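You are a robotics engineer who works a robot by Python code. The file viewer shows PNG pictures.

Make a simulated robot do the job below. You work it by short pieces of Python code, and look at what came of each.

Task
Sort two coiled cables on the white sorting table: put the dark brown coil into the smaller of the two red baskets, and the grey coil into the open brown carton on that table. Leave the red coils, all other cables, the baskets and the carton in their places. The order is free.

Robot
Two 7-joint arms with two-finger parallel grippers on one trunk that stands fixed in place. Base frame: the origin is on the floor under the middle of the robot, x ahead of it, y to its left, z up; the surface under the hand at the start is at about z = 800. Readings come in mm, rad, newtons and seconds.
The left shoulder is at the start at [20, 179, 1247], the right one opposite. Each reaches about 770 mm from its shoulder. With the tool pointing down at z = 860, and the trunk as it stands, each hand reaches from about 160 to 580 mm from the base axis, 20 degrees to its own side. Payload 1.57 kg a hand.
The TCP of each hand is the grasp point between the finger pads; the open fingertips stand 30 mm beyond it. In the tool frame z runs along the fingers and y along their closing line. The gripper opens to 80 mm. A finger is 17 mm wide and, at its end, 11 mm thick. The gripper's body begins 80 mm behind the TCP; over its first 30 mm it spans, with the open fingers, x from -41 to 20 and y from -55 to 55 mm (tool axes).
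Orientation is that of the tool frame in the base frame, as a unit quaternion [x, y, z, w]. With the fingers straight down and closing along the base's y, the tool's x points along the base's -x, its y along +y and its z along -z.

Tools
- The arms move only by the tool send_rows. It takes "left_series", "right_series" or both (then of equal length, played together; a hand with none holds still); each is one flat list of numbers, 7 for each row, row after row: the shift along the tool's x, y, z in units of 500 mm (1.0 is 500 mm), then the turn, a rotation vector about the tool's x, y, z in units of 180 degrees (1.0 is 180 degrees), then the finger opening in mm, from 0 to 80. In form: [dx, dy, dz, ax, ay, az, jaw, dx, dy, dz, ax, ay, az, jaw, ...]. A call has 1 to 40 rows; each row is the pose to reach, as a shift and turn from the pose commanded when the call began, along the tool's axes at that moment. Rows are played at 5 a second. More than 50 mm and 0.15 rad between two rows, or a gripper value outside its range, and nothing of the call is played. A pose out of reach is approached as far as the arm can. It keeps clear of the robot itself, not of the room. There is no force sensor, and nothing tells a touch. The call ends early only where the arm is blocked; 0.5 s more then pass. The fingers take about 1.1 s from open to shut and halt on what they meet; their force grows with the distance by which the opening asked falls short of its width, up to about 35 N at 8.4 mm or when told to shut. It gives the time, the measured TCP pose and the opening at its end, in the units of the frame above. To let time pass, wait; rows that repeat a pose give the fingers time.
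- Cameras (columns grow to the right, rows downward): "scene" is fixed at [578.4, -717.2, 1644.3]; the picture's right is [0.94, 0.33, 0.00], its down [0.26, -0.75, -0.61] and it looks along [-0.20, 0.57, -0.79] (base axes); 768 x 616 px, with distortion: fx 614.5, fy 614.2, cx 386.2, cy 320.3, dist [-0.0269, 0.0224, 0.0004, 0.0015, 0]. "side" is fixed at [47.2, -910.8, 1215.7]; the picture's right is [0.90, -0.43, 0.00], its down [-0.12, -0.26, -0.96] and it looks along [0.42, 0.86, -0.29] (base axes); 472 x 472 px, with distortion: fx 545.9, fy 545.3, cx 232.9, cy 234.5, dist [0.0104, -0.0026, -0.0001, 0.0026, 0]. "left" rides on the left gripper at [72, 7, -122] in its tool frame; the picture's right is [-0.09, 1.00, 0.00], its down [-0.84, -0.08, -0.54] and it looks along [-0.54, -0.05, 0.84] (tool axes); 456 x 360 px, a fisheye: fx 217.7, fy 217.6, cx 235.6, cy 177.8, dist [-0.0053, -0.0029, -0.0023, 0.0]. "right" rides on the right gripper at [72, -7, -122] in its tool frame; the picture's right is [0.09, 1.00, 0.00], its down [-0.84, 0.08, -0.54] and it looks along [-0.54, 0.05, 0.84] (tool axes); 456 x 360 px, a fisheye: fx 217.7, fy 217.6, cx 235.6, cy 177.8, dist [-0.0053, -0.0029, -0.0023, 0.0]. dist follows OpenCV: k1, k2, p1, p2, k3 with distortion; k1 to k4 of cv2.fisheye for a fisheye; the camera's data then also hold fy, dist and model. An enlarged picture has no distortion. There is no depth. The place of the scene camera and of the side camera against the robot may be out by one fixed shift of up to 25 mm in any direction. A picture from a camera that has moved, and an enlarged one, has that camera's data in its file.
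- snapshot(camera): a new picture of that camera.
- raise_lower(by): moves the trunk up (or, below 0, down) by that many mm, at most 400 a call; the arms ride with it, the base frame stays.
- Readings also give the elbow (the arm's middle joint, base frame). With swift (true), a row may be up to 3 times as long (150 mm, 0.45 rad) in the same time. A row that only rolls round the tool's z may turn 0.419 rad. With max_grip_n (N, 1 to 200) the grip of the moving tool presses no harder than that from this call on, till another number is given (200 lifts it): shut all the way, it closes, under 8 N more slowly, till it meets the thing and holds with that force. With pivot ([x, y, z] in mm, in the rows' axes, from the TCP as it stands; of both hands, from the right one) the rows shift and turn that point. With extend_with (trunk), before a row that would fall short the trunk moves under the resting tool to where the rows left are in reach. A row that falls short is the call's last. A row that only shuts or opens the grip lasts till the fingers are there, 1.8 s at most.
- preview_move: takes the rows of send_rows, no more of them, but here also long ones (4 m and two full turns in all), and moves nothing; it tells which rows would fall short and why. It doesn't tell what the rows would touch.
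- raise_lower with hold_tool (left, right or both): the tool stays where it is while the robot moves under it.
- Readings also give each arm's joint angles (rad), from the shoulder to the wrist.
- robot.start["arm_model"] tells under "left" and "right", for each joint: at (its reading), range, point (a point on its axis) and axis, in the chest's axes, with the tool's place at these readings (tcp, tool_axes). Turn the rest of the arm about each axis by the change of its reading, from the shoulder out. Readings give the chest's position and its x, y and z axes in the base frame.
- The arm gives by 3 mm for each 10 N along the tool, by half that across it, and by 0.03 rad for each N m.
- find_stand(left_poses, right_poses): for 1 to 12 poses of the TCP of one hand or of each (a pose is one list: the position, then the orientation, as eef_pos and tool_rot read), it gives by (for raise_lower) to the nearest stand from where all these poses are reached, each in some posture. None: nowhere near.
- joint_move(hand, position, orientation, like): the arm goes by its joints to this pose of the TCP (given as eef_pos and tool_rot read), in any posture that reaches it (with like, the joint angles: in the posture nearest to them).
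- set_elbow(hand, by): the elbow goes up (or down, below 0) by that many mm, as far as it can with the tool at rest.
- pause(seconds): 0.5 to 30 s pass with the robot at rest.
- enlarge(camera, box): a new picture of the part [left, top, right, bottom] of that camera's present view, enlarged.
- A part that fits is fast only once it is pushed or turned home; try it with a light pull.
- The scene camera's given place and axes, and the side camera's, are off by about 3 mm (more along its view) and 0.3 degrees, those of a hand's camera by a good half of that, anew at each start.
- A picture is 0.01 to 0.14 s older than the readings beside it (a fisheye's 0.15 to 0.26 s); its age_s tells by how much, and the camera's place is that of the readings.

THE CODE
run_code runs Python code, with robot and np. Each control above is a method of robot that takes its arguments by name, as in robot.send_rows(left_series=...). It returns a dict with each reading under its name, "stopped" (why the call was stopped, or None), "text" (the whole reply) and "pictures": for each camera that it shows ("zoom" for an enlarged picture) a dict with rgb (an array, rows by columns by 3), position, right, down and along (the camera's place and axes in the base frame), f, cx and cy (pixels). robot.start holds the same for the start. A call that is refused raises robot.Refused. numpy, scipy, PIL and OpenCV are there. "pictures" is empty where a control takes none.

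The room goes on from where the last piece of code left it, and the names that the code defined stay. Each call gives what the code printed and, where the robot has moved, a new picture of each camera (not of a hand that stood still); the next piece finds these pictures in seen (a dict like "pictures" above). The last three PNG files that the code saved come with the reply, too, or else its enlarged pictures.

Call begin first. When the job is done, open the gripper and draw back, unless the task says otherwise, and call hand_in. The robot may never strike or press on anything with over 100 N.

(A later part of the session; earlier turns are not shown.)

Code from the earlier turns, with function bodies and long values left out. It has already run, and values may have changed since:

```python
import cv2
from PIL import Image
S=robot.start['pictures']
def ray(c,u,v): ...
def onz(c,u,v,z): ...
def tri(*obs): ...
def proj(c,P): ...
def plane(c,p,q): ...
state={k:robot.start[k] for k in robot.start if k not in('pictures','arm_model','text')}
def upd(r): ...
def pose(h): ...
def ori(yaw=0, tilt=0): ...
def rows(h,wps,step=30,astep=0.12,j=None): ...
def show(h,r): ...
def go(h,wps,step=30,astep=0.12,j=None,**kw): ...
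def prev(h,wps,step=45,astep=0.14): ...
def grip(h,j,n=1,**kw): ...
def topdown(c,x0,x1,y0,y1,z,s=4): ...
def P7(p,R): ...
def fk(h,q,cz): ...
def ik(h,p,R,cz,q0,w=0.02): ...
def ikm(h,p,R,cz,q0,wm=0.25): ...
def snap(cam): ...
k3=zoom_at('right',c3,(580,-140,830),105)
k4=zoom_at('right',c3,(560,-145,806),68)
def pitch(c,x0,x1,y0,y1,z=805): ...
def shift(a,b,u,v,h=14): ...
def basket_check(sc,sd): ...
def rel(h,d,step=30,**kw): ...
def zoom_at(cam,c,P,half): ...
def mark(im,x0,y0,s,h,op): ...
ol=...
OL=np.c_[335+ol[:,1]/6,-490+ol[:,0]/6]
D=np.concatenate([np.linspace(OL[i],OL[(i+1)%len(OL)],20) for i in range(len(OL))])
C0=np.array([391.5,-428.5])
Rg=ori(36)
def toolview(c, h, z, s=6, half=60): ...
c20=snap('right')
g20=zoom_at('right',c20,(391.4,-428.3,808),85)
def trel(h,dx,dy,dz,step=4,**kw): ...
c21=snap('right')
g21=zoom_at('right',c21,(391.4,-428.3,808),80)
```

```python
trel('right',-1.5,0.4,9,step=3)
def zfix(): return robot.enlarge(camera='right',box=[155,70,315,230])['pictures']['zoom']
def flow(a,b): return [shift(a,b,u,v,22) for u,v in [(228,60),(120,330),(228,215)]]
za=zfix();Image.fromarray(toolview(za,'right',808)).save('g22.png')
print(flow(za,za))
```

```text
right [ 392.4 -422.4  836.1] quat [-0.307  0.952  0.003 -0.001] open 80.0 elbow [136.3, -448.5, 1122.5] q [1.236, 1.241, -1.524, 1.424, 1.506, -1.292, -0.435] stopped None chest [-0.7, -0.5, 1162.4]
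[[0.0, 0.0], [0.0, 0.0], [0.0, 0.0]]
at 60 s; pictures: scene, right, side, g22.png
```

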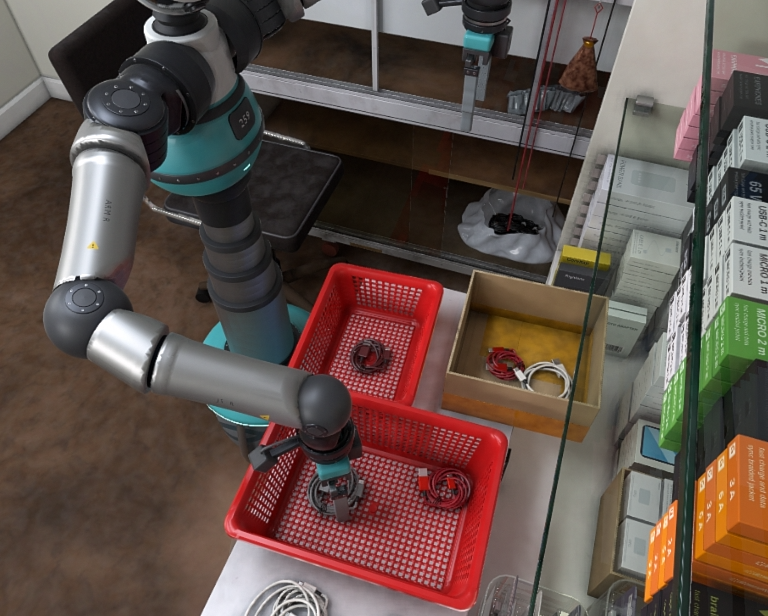

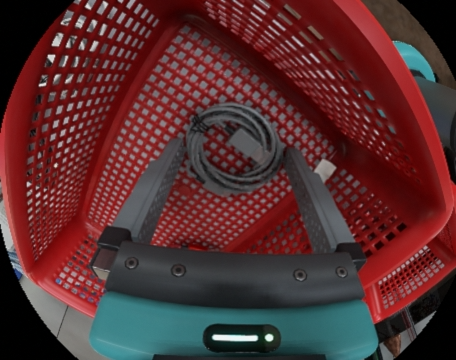

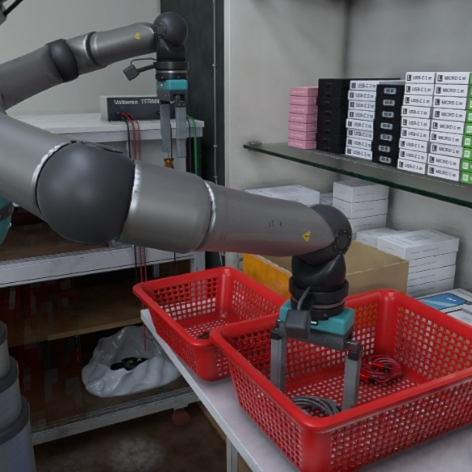

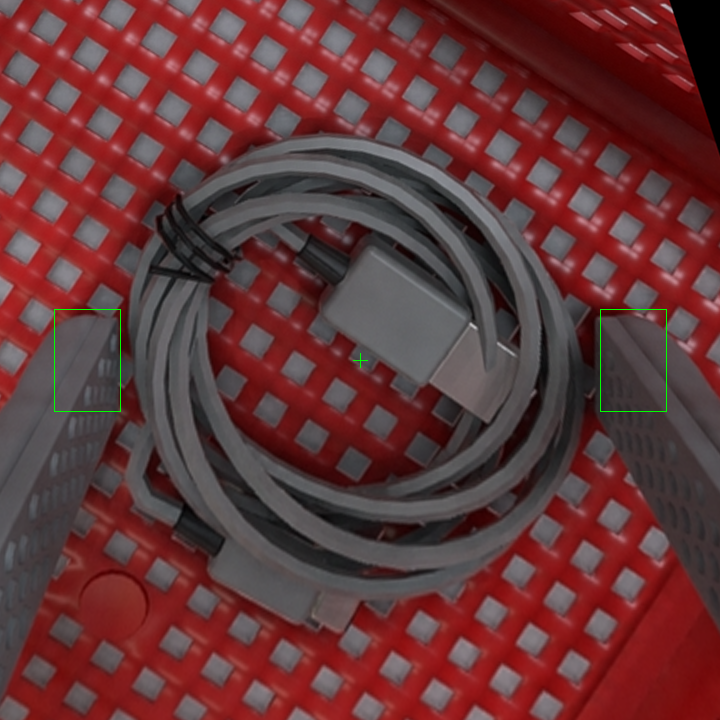

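```python
def scale(a,b):
    A=cv2.cvtColor(np.ascontiguousarray(a['rgb']),cv2.COLOR_RGB2GRAY);B=cv2.cvtColor(np.ascontiguousarray(b['rgb']),cv2.COLOR_RGB2GRAY)
    pts=np.array([[[u,v]] for u in range(40,330,24) for v in range(20,200,24)],'f4')
    q,st,_=cv2.calcOpticalFlowPyrLK(A,B,pts,None,winSize=(25,25),maxLevel=1)
    p,R=pose('right')
    P0=np.array([onz(b,*x[0],802)[:2] for x in pts]);P1=np.array([onz(b,*x[0],802)[:2] for x in q])
    M,_=cv2.estimateAffinePartial2D(P0.astype('f4'),P1.astype('f4'),ransacReprojThreshold=.3)
    return round((np.hypot(M[0,0],M[1,0])-1)*(b['position'][2]-802),2)
zprev=za
for i in range(3):
    trel('right',0,-0.2 if i==0 else 0,2,step=2)
    zb=zfix();d=scale(zprev,zb);print('descent seen',d);zprev=zb
    if d<0.7: break
```

```text
right [ 391.9 -424.4  835.2] quat [-0.307  0.952  0.002 -0.001] open 80.0 elbow [135.8, -443.7, 1124.3] q [1.23, 1.239, -1.524, 1.421, 1.506, -1.285, -0.435] stopped None chest [-0.7, -0.5, 1162.4]
descent seen 1.73
right [ 392.  -423.6  833.1] quat [-0.306  0.952  0.002 -0.001] open 79.9 elbow [136.7, -443.9, 1120.4] q [1.229, 1.237, -1.525, 1.417, 1.506, -1.281, -0.436] stopped None chest [-0.8, -0.4, 1162.5]
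descent seen 0.68
at 61 s; pictures: scene, right, side, 141_zoom.png, 143_zoom.png
```

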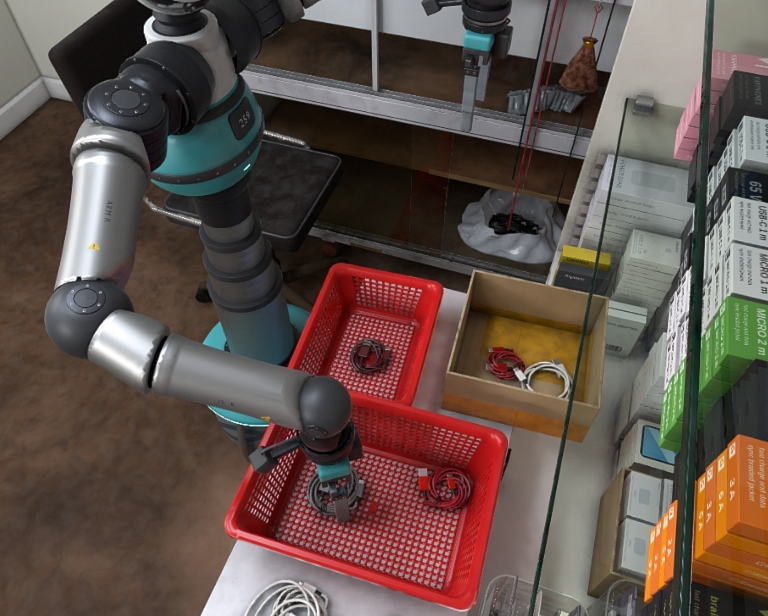

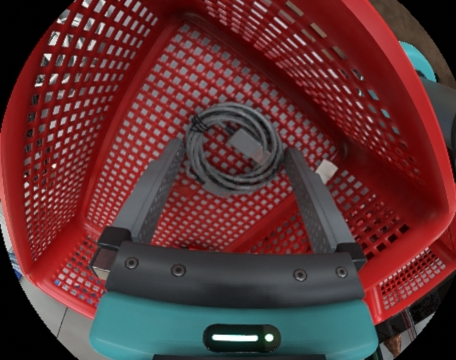

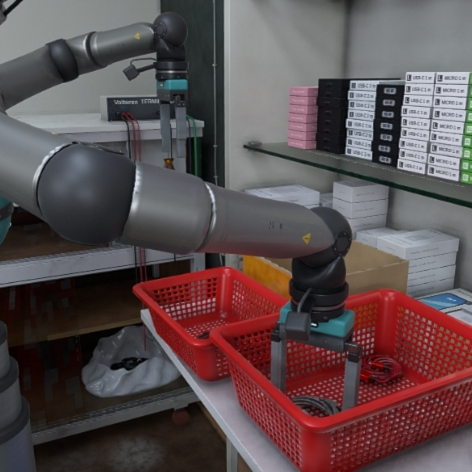

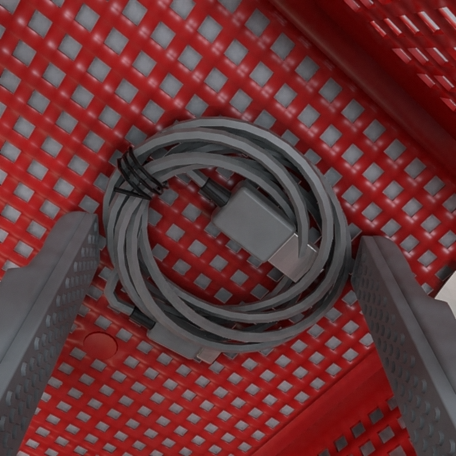

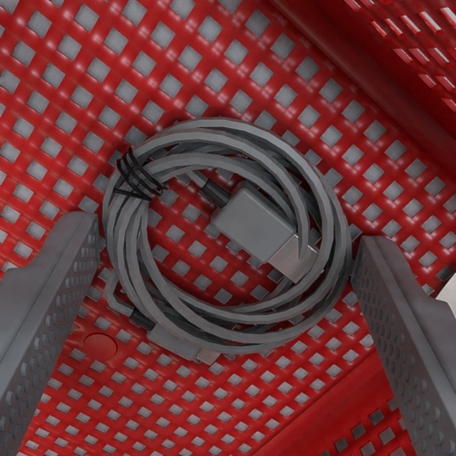

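```python
trel('right',0,0,1.5,step=2)
zb=zfix();d=scale(zprev,zb);print('descent seen',d);zprev=zb
```

```text
right [ 391.9 -423.4  832.9] quat [-0.306  0.952  0.001  0.001] open 80.0 elbow [136.7, -443.9, 1120.4] q [1.225, 1.239, -1.525, 1.422, 1.501, -1.276, -0.431] stopped None chest [-1.0, 0.1, 1161.8]
descent seen 1.01
at 61 s; pictures: scene, side, 146_zoom.png
```

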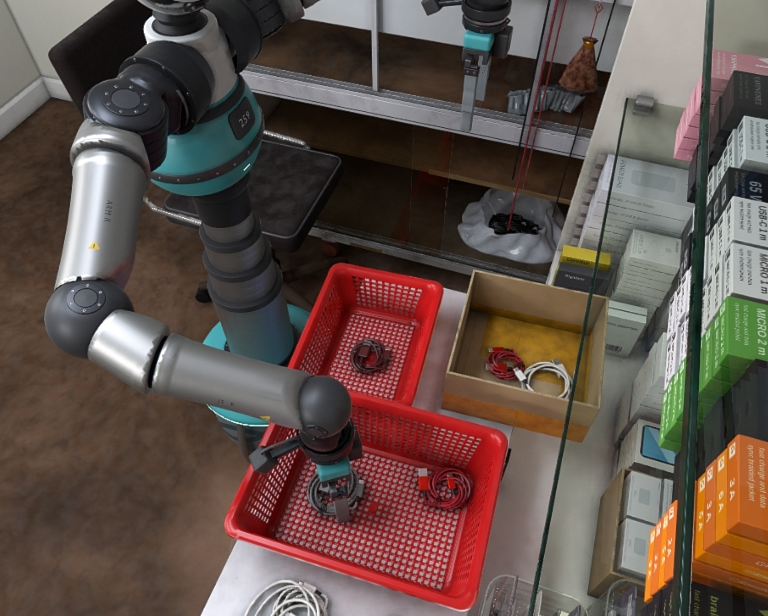

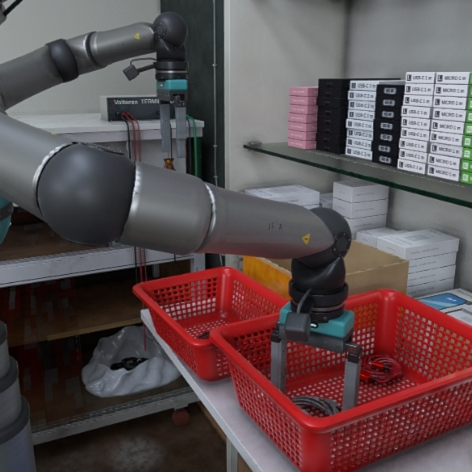

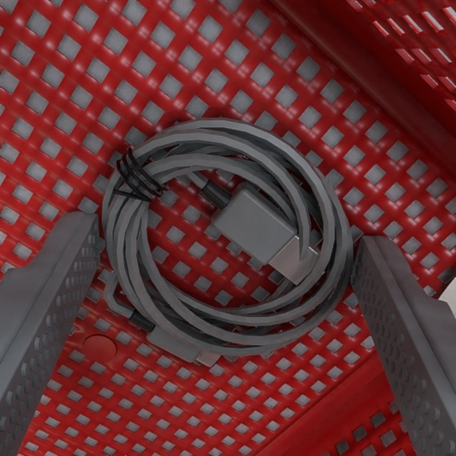

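```python
trel('right',0,0,2,step=2)
zb=zfix();d=scale(zprev,zb);print('descent seen',d, 'total',scale(za,zb));zprev=zb
```

```text
right [ 392.  -423.4  832.8] quat [-0.306  0.952  0.001  0.001] open 80.0 elbow [136.7, -443.9, 1120.4] q [1.225, 1.237, -1.524, 1.419, 1.501, -1.278, -0.433] stopped None chest [-1.3, 0.2, 1161.8]
descent seen 0.16 total 3.7
at 62 s; pictures: scene, side, 149_zoom.png
```

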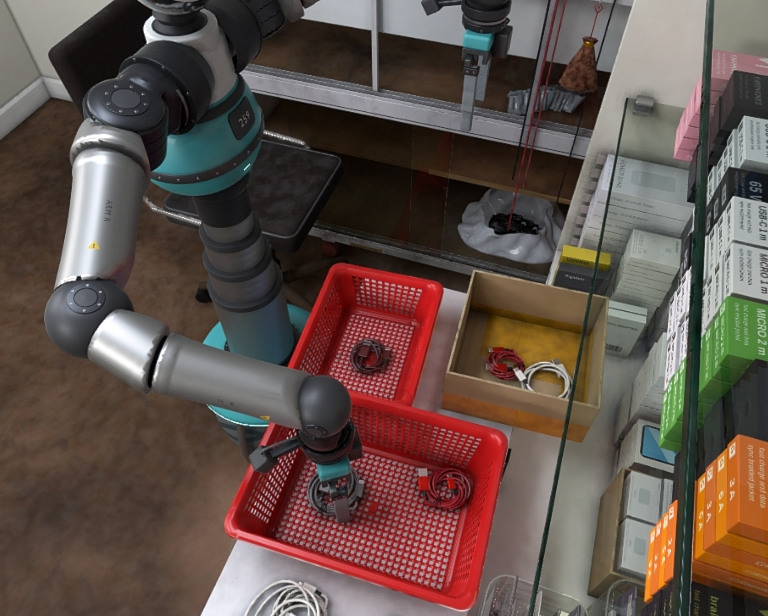

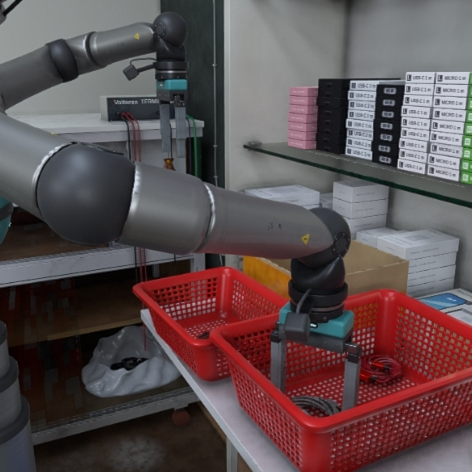

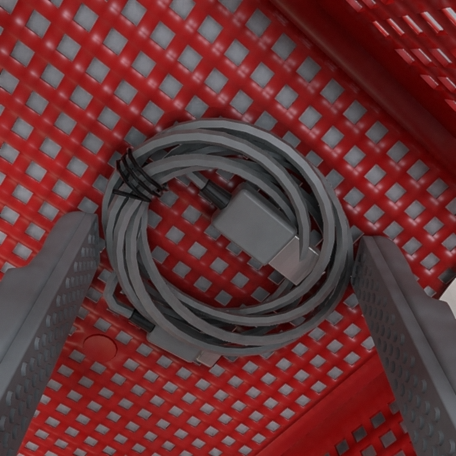

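```python
trel('right',0,0,-3,step=3)
grip('right',0,3,max_grip_n=18)
z_a=zfix()
rel('right',(0,0,12),step=3)
upd(robot.pause(seconds=1.0));print(state['right_opening'])
z_b=zfix()
zs=robot.enlarge(camera='side',box=[260,330,380,450])
```

```text
right [ 392.  -423.5  832.9] quat [-0.306  0.952  0.001  0.001] open 80.0 elbow [136.7, -443.9, 1120.4] q [1.225, 1.239, -1.524, 1.422, 1.501, -1.278, -0.431] stopped None chest [-0.6, -0.1, 1161.7]
right [ 392.  -424.1  832.9] quat [-0.306  0.952  0.001  0.003] open 75.2 elbow [132.9, -446.2, 1120.3] q [1.223, 1.241, -1.522, 1.422, 1.503, -1.274, -0.435] stopped None chest [-0.6, -0.2, 1161.7]
right [ 392.4 -423.6  844. ] quat [-0.306  0.952  0.002  0.001] open 75.2 elbow [133.1, -447.4, 1122.9] q [1.241, 1.251, -1.51, 1.435, 1.506, -1.306, -0.433] stopped None chest [-0.5, -0.4, 1161.7]
75.2
at 65 s; pictures: scene, right, side, 153_zoom.png, 156_zoom.png, 157_zoom.png
```

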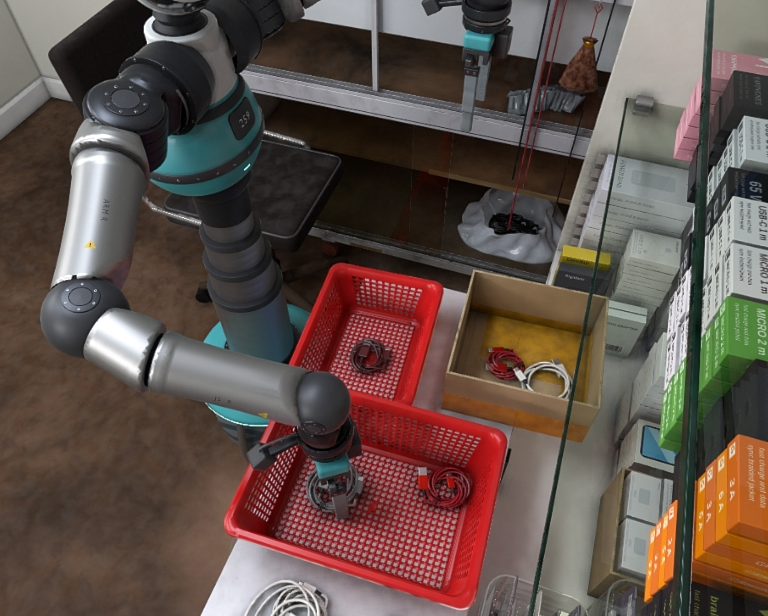

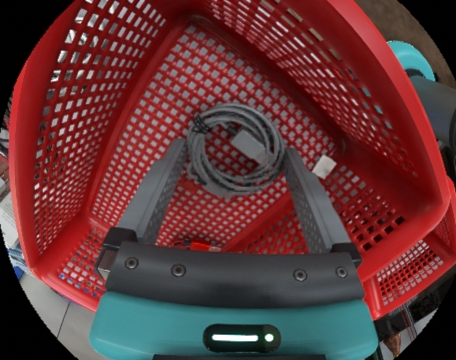

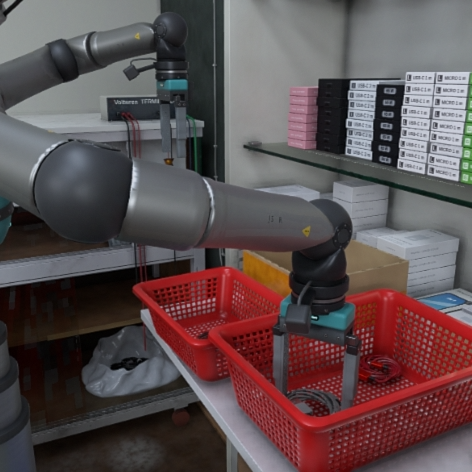

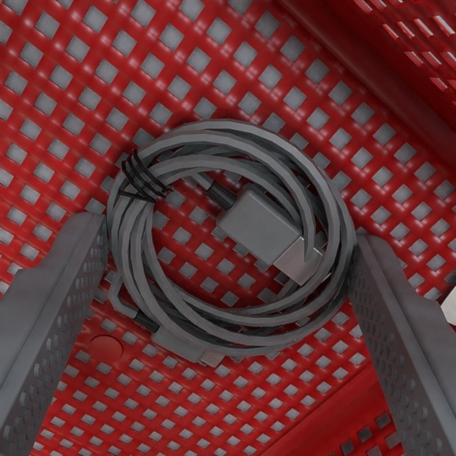

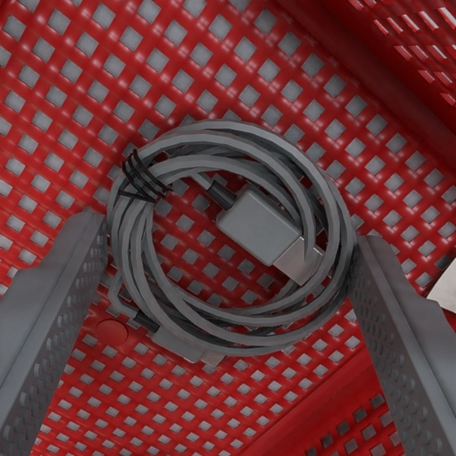

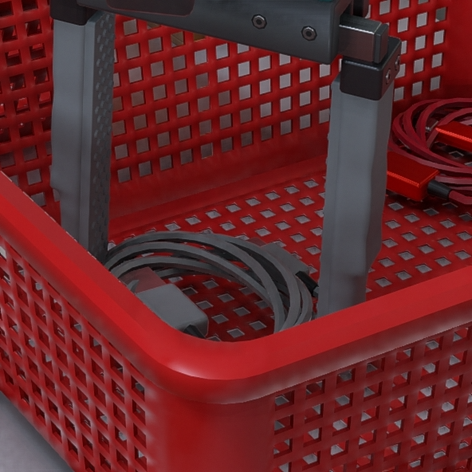

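```python
go('right',[((395,-423,962),Rg)],step=12)
z_c=zfix();print(shift(z_b,z_c,250,225,20))
Rp=ori(48)
if state['right_opening']>72 and np.hypot(*shift(z_b,z_c,250,225,20))<6:
    prev('right',[((480,-380,962),ori(42)),((556,-189,962),Rp),((556,-189,835),Rp)])
    go('right',[((480,-380,962),ori(42)),((556,-189,962),Rp)],step=15)
    c23=snap('right')
    k23=zoom_at('right',c23,(560,-180,810),95)
```

```text
right [ 395.2 -423.3  961.6] quat [-0.31   0.951  0.001 -0.003] open 75.2 elbow [127.2, -452.2, 1150.4] q [1.438, 1.288, -1.368, 1.496, 1.531, -1.648, -0.428] stopped None chest [-0.5, -0.4, 1161.7]
[-1.5, -0.7]
every row is in reach
right [ 555.6 -192.1  962. ] quat [-0.407  0.914  0.     0.003] open 75.2 elbow [296.6, -271.1, 1148.5] q [1.497, 0.417, -1.337, 0.845, 1.384, -1.672, -0.428] stopped None chest [-0.2, -0.6, 1162.5]
at 72 s; pictures: scene, right, side, 160_zoom.png, 164_zoom.png
```

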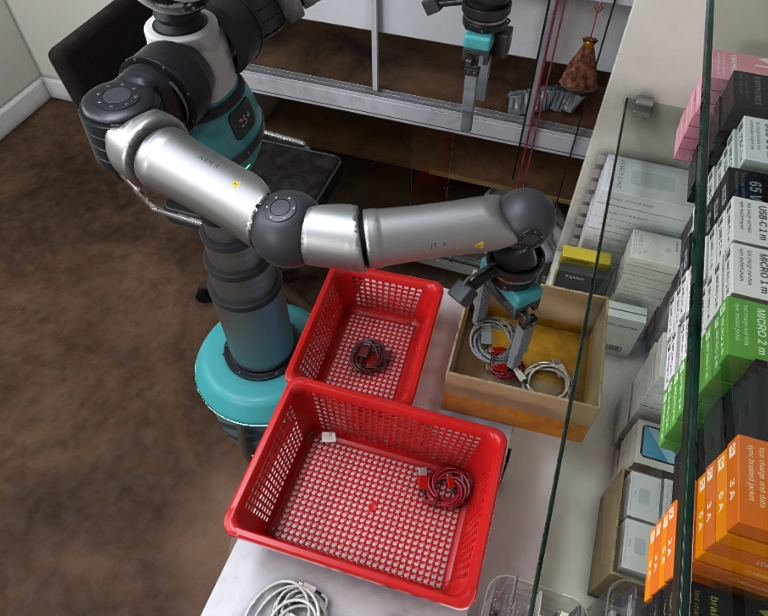

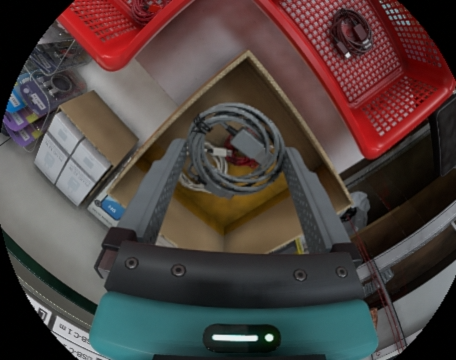

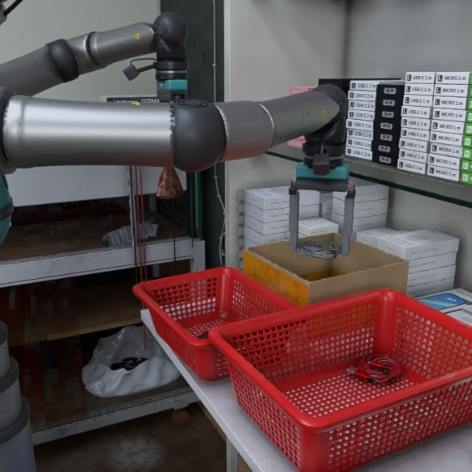

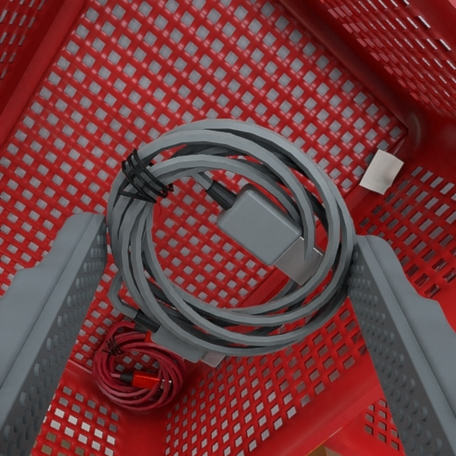

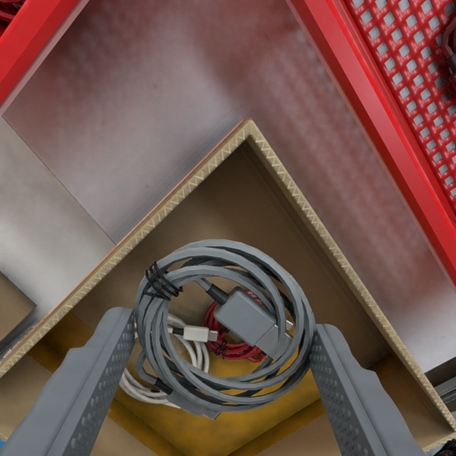

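```python
cn,e=tri((k23,250,119),(k3,56,165));print(cn,e)
zr=cn[2]
for n,uv in dict(corner=(247,136),wy=(130,258),wy2=(20,365),wx=(330,265),wx2=(420,405)).items(): print(n,onz(k23,*uv,zr).round(1))
def outline(im,x0,y0,s,p,R,op):
    for sg in(1,-1):
        pts=[p+R.apply([a,sg*b,0]) for a,b in((10,op/2),(-10,op/2),(-10,op/2+15),(10,op/2+15))]
        cv2.polylines(im,[np.array([[(q[1]-y0)*s,(q[0]-x0)*s] for q in pts]).astype('i4')],True,(0,255,0),1)
    cv2.circle(im,(int((p[1]-y0)*s),int((p[0]-x0)*s)),int(39*s),(0,255,255),1)
    return im
Pp=np.array([555,-190,835.])
a=outline(topdown(k23,480,650,-270,-100,zr,4),480,-270,4,Pp,Rp,80)
b=outline(topdown(k4,480,650,-270,-100,808,4),480,-270,4,Pp,Rp,80)
Image.fromarray(np.hstack([a,b])).save('plan.png')
```

```text
[ 502.4 -244.8  901.4] [1.2, 1.2]
corner [ 505.4 -241.4  901.4]
wy [ 575.6 -234.6  901.4]
wy2 [ 663.4 -228.9  901.4]
wx [ 503.7 -177.   901.4]
wx2 [501.1 -74.5 901.4]
at 72 s; pictures: plan.png
```

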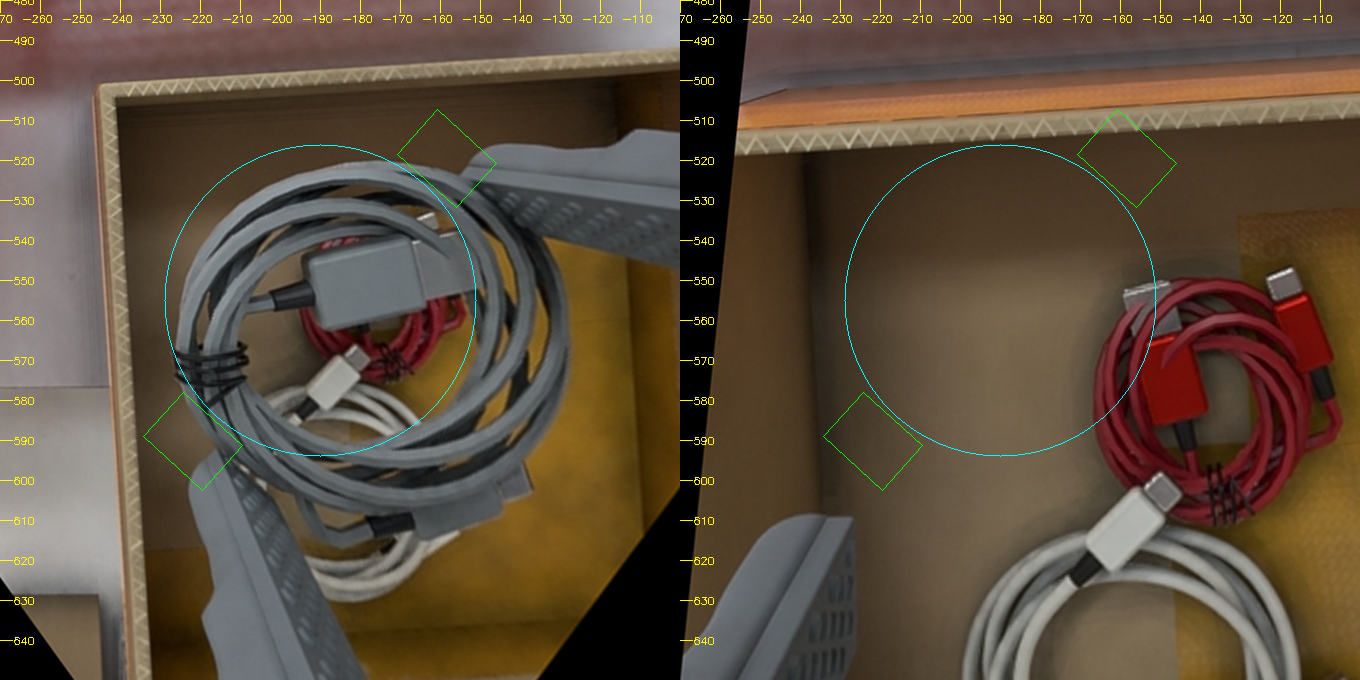

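```python
def overlay(Pp,yaw):
    R=ori(yaw);b=topdown(k4,480,650,-270,-100,808,4)
    for sg in(1,-1):
        pts=[Pp+R.apply([a,sg*q,0]) for a,q in((8.5,40),(-8.5,40),(-8.5,55),(8.5,55))]
        cv2.polylines(b,[np.array([[(q[1]+270)*4,(q[0]-480)*4] for q in pts]).astype('i4')],True,(0,255,0),1)
    t=np.radians(yaw-34);M=np.array([[np.cos(t),-np.sin(t)],[np.sin(t),np.cos(t)]])
    o=(OL-C0)@M.T+Pp[:2]
    cv2.polylines(b,[np.c_[(o[:,1]+270)*4,(o[:,0]-480)*4].astype('i4')],True,(0,255,255),1)
    w=np.array([(498,-100),(505.5,-241),(650,-232)])
    cv2.polylines(b,[np.c_[(w[:,1]+270)*4,(w[:,0]-480)*4].astype('i4')],False,(255,255,255),1)
    return b
Image.fromarray(np.hstack([overlay(np.array([553,-195,835.]),56),overlay(np.array([553,-195,835.]),-124)])).save('plan.png')
prev('right',[((545,-190,958),ori(-40)),((545,-190,958),ori(-124)),((553,-195,958),ori(-124)),((553,-195,835),ori(-124))])
```

```text
every row is in reach
at 72 s; pictures: scene, side, plan.png
```

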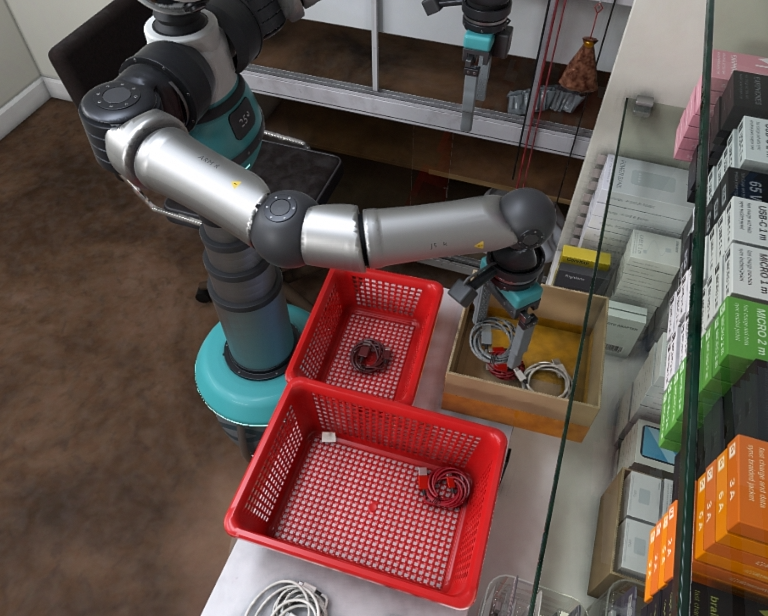

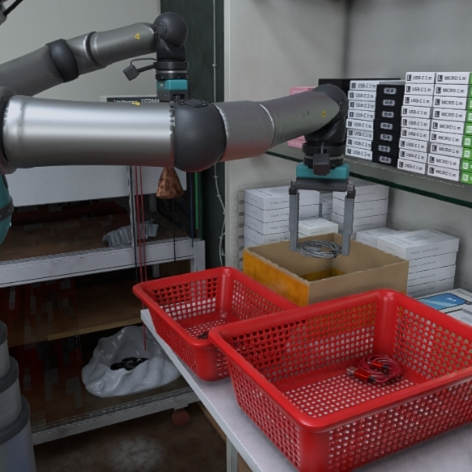

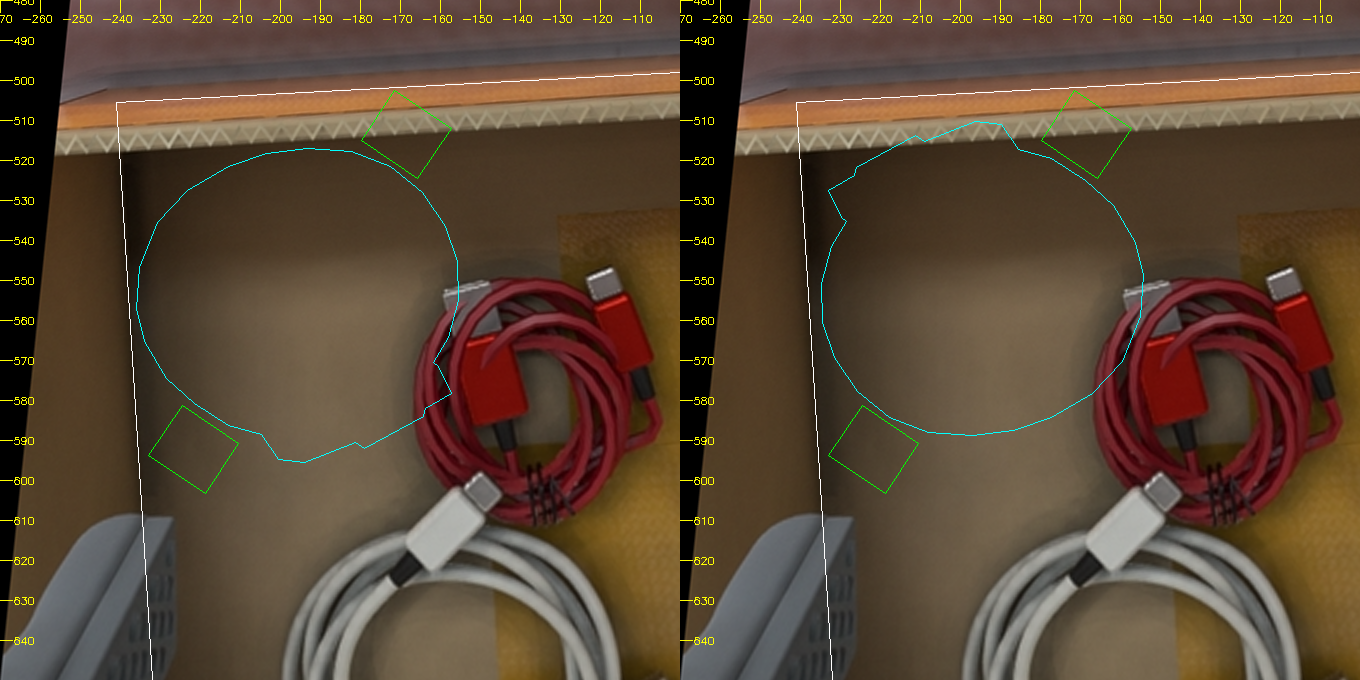

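```python
Rp=ori(51)
go('right',[((557,-189.5,950),Rp),((557,-189.5,915),Rp)],step=10)
c24=snap('right')
k24=zoom_at('right',c24,(556,-190,880),115)
p,R=pose('right')
Image.fromarray(outline(topdown(k24,480,650,-270,-100,901,4),480,-270,4,p,R,80)).save('plan.png')
Image.fromarray(k24['rgb']).save('k24.png')
```

```text
right [ 556.3 -188.   916.3] quat [-0.43   0.903  0.002 -0.002] open 75.2 elbow [295.9, -262.8, 1126.0] q [1.421, 0.386, -1.342, 0.787, 1.354, -1.595, -0.503] stopped None chest [0.0, -0.3, 1162.5]
at 74 s; pictures: scene, right, side, plan.png, k24.png
```

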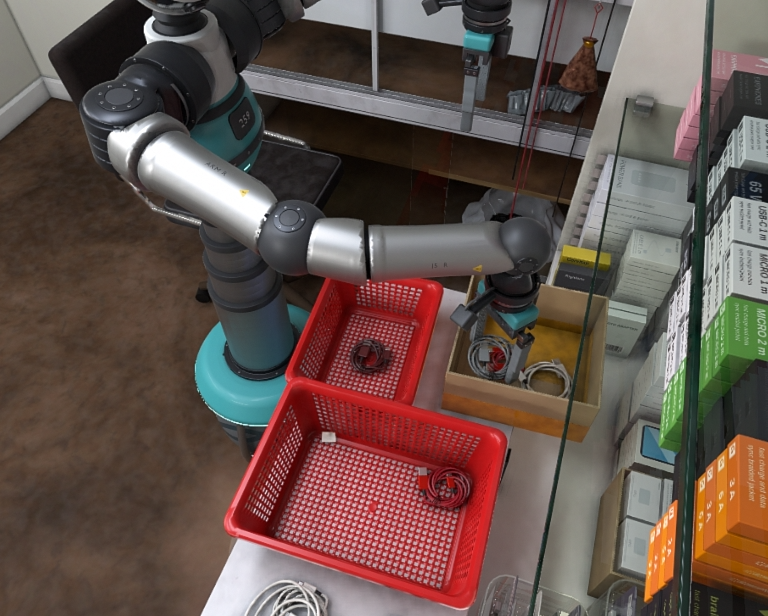

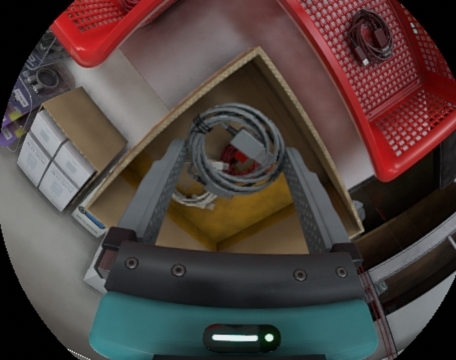

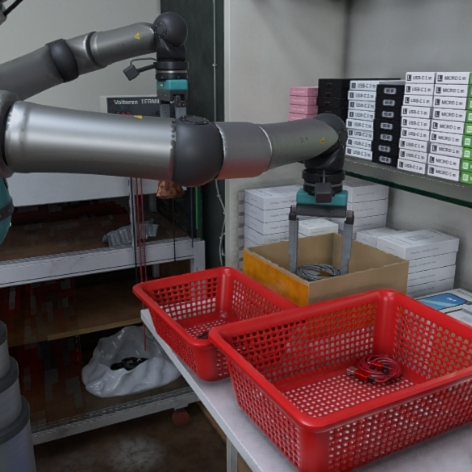

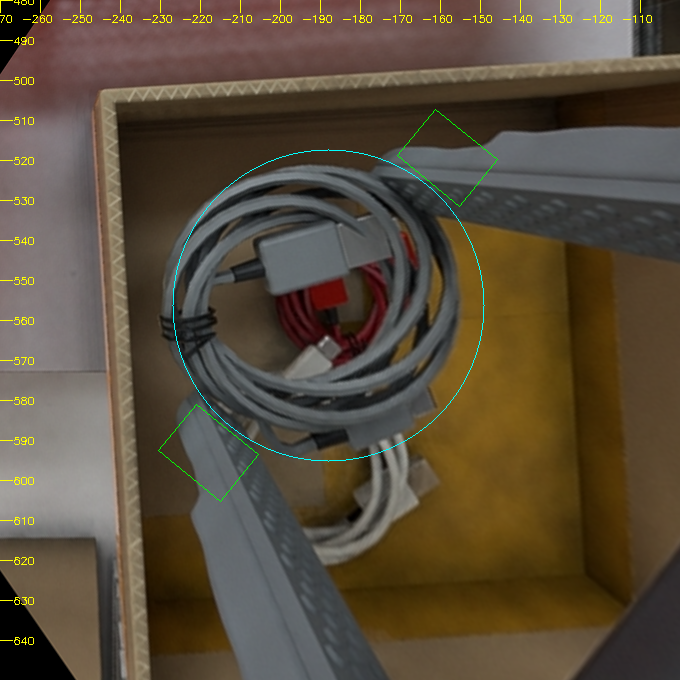

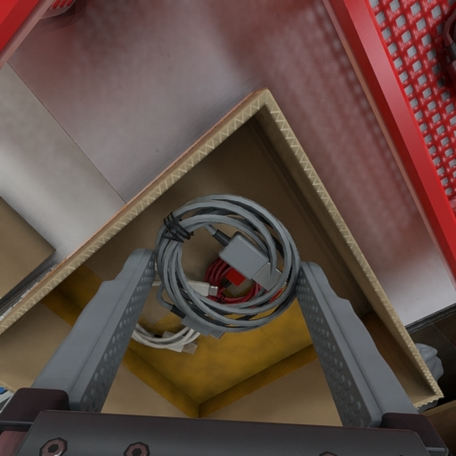

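```python
rel('right',(-1,-2,-66),step=9)
z_d=zfix();print(shift(z_b,z_d,250,225,20))
k25=zoom_at('scene',S['scene'],(575,-170,830),75)
```

```text
right [ 557.3 -189.   849.5] quat [-0.43   0.903  0.002 -0.001] open 75.2 elbow [296.3, -253.0, 1095.7] q [1.311, 0.335, -1.344, 0.675, 1.312, -1.468, -0.56] stopped None chest [-0.1, -0.3, 1162.5]
[3.6, 2.9]
at 76 s; pictures: scene, right, side, 173_zoom.png, 174_zoom.png
```

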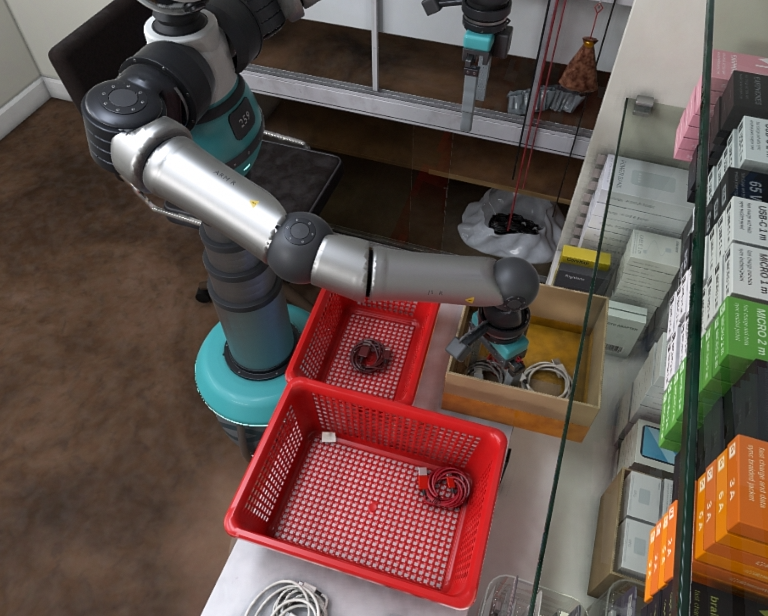

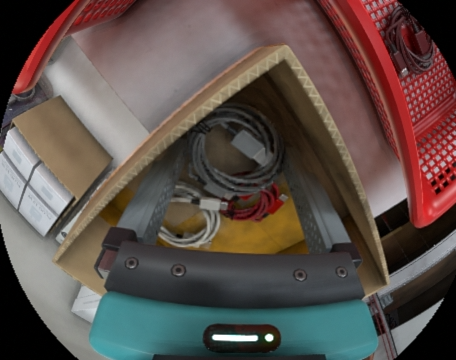

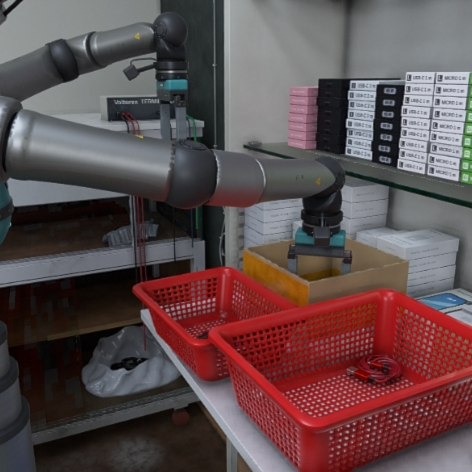

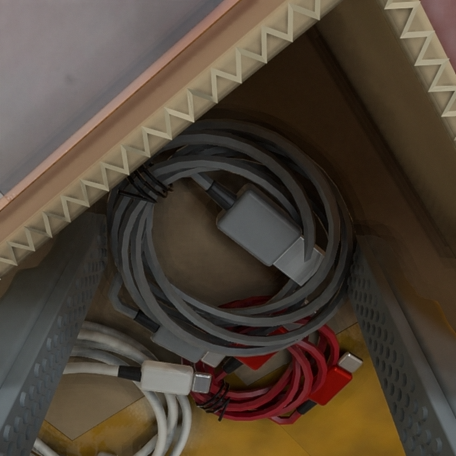

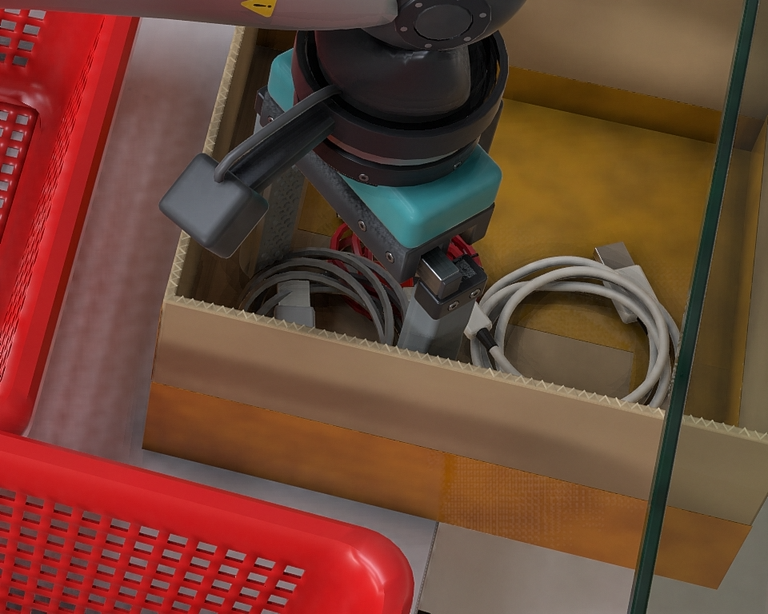

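```python
rel('right',(-2,-1.5,-7),step=2.5)
z_e=zfix()
```

```text
right [ 554.8 -191.5  842.8] quat [-0.429  0.903  0.003 -0.001] open 75.2 elbow [293.1, -253.7, 1092.3] q [1.297, 0.346, -1.342, 0.688, 1.309, -1.457, -0.559] stopped None chest [-0.2, -0.3, 1162.5]
at 77 s; pictures: scene, right, side, 177_zoom.png
```

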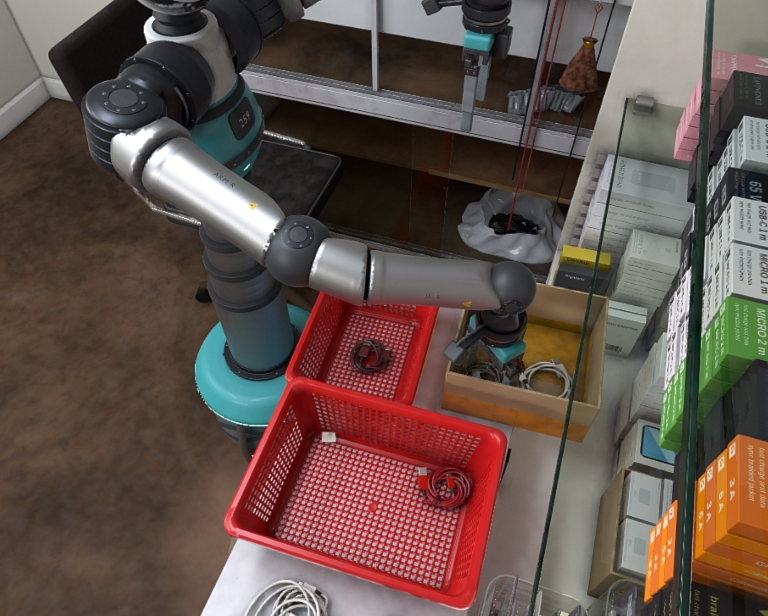

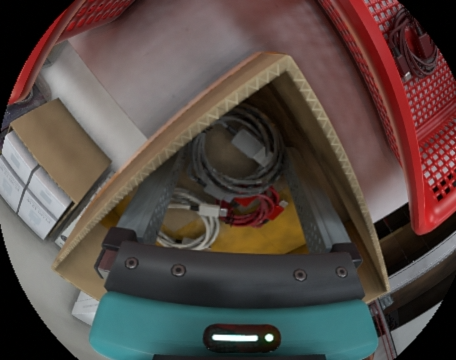

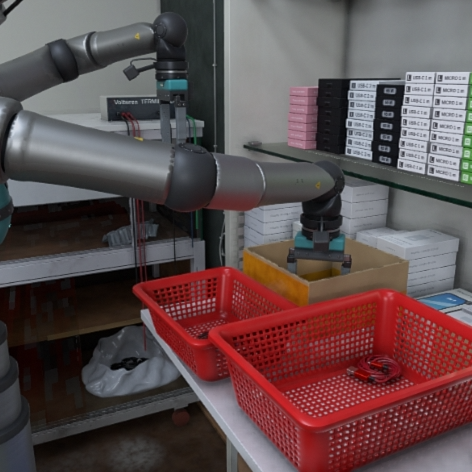

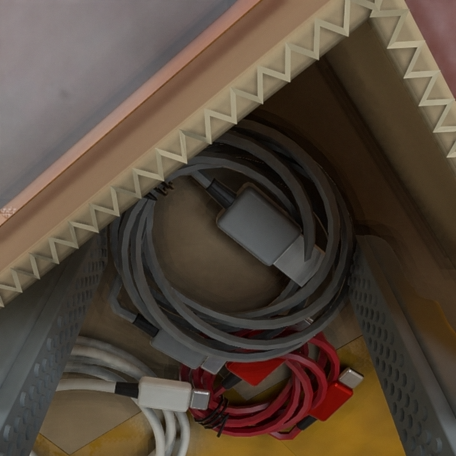

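```python
rel('right',(0,0,-3),step=1.5)
grip('right',80,4)
z_f=zfix()
rel('right',(0.5,0.5,25),step=5)
z_g=zfix()
```

```text
right [ 553.3 -190.6  840.8] quat [-0.43   0.903  0.002 -0.001] open 75.2 elbow [295.9, -250.3, 1088.6] q [1.293, 0.337, -1.342, 0.675, 1.307, -1.452, -0.564] stopped None chest [-0.1, -0.2, 1162.5]
right [ 554.5 -190.5  840. ] quat [-0.43   0.903  0.002 -0.001] open 79.8 elbow [295.2, -246.3, 1090.6] q [1.292, 0.337, -1.342, 0.674, 1.306, -1.45, -0.564] stopped None chest [-0.1, -0.3, 1162.5]
right [ 554.7 -191.7  865.6] quat [-0.43   0.903  0.002 -0.001] open 79.8 elbow [295.9, -259.1, 1099.8] q [1.325, 0.367, -1.328, 0.737, 1.307, -1.504, -0.534] stopped None chest [-0.1, -0.3, 1162.5]
at 81 s; pictures: scene, right, side, 181_zoom.png, 183_zoom.png
```

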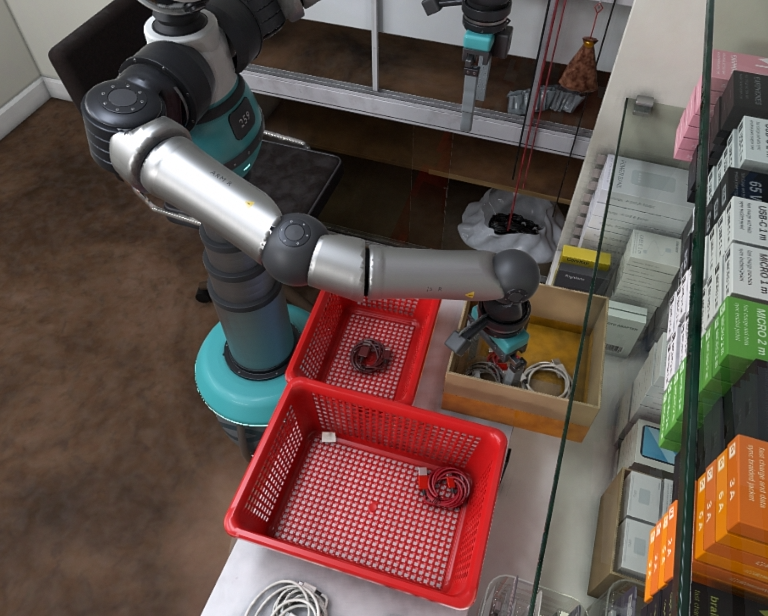

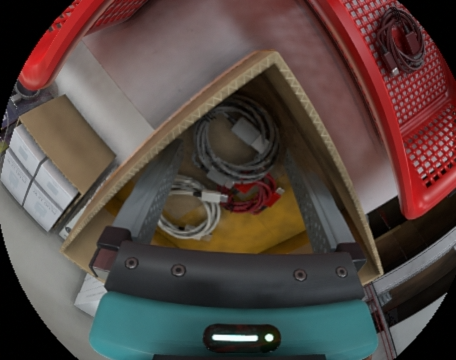

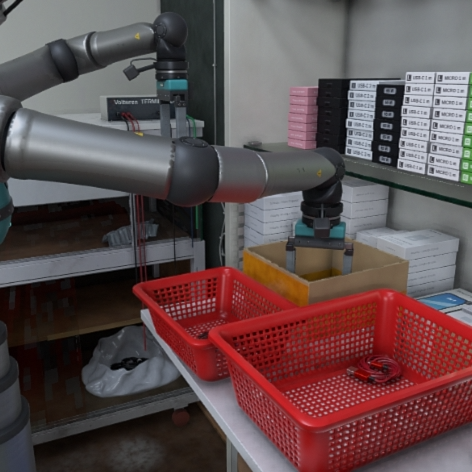

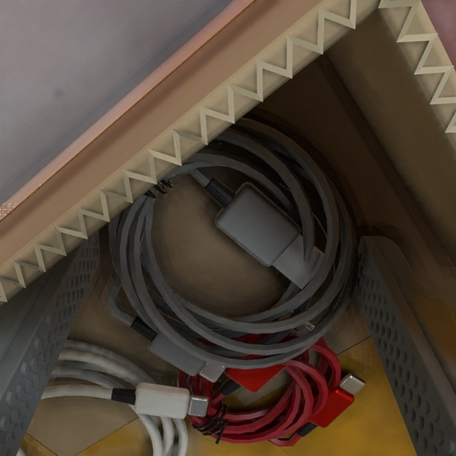

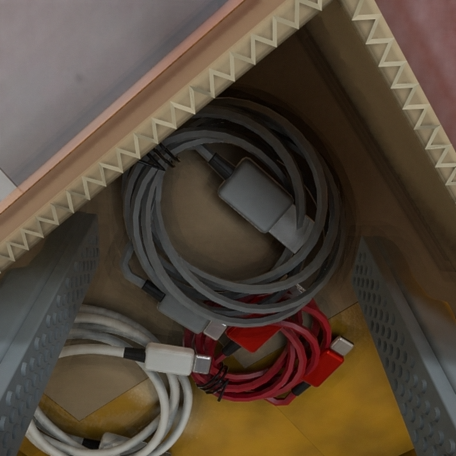

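```python
rel('right',(0,1,110),step=15)
go('right',[((545,-150,1000),ori())],step=20)
c26=snap('right')
k26=zoom_at('right',c26,(560,-145,806),68)
Image.fromarray(np.hstack([topdown(k4,480,680,-260,-25,808,2.8),topdown(k26,480,680,-260,-25,808,2.8)])).save('cmp.png')
```

```text
right [ 555.1 -189.   975.6] quat [-0.43   0.903  0.002 -0.001] open 79.8 elbow [300.1, -266.6, 1153.6] q [1.511, 0.401, -1.309, 0.822, 1.37, -1.709, -0.487] stopped None chest [-0.0, 1.1, 1164.7]
right [ 545.4 -149.9  998.9] quat [ 0.     1.    -0.001  0.001] open 79.8 elbow [301.6, -256.9, 1156.9] q [1.513, 0.354, -1.225, 0.908, 1.319, -1.794, 0.515] stopped None chest [0.1, 1.0, 1164.7]
at 85 s; pictures: scene, right, side, cmp.png
```

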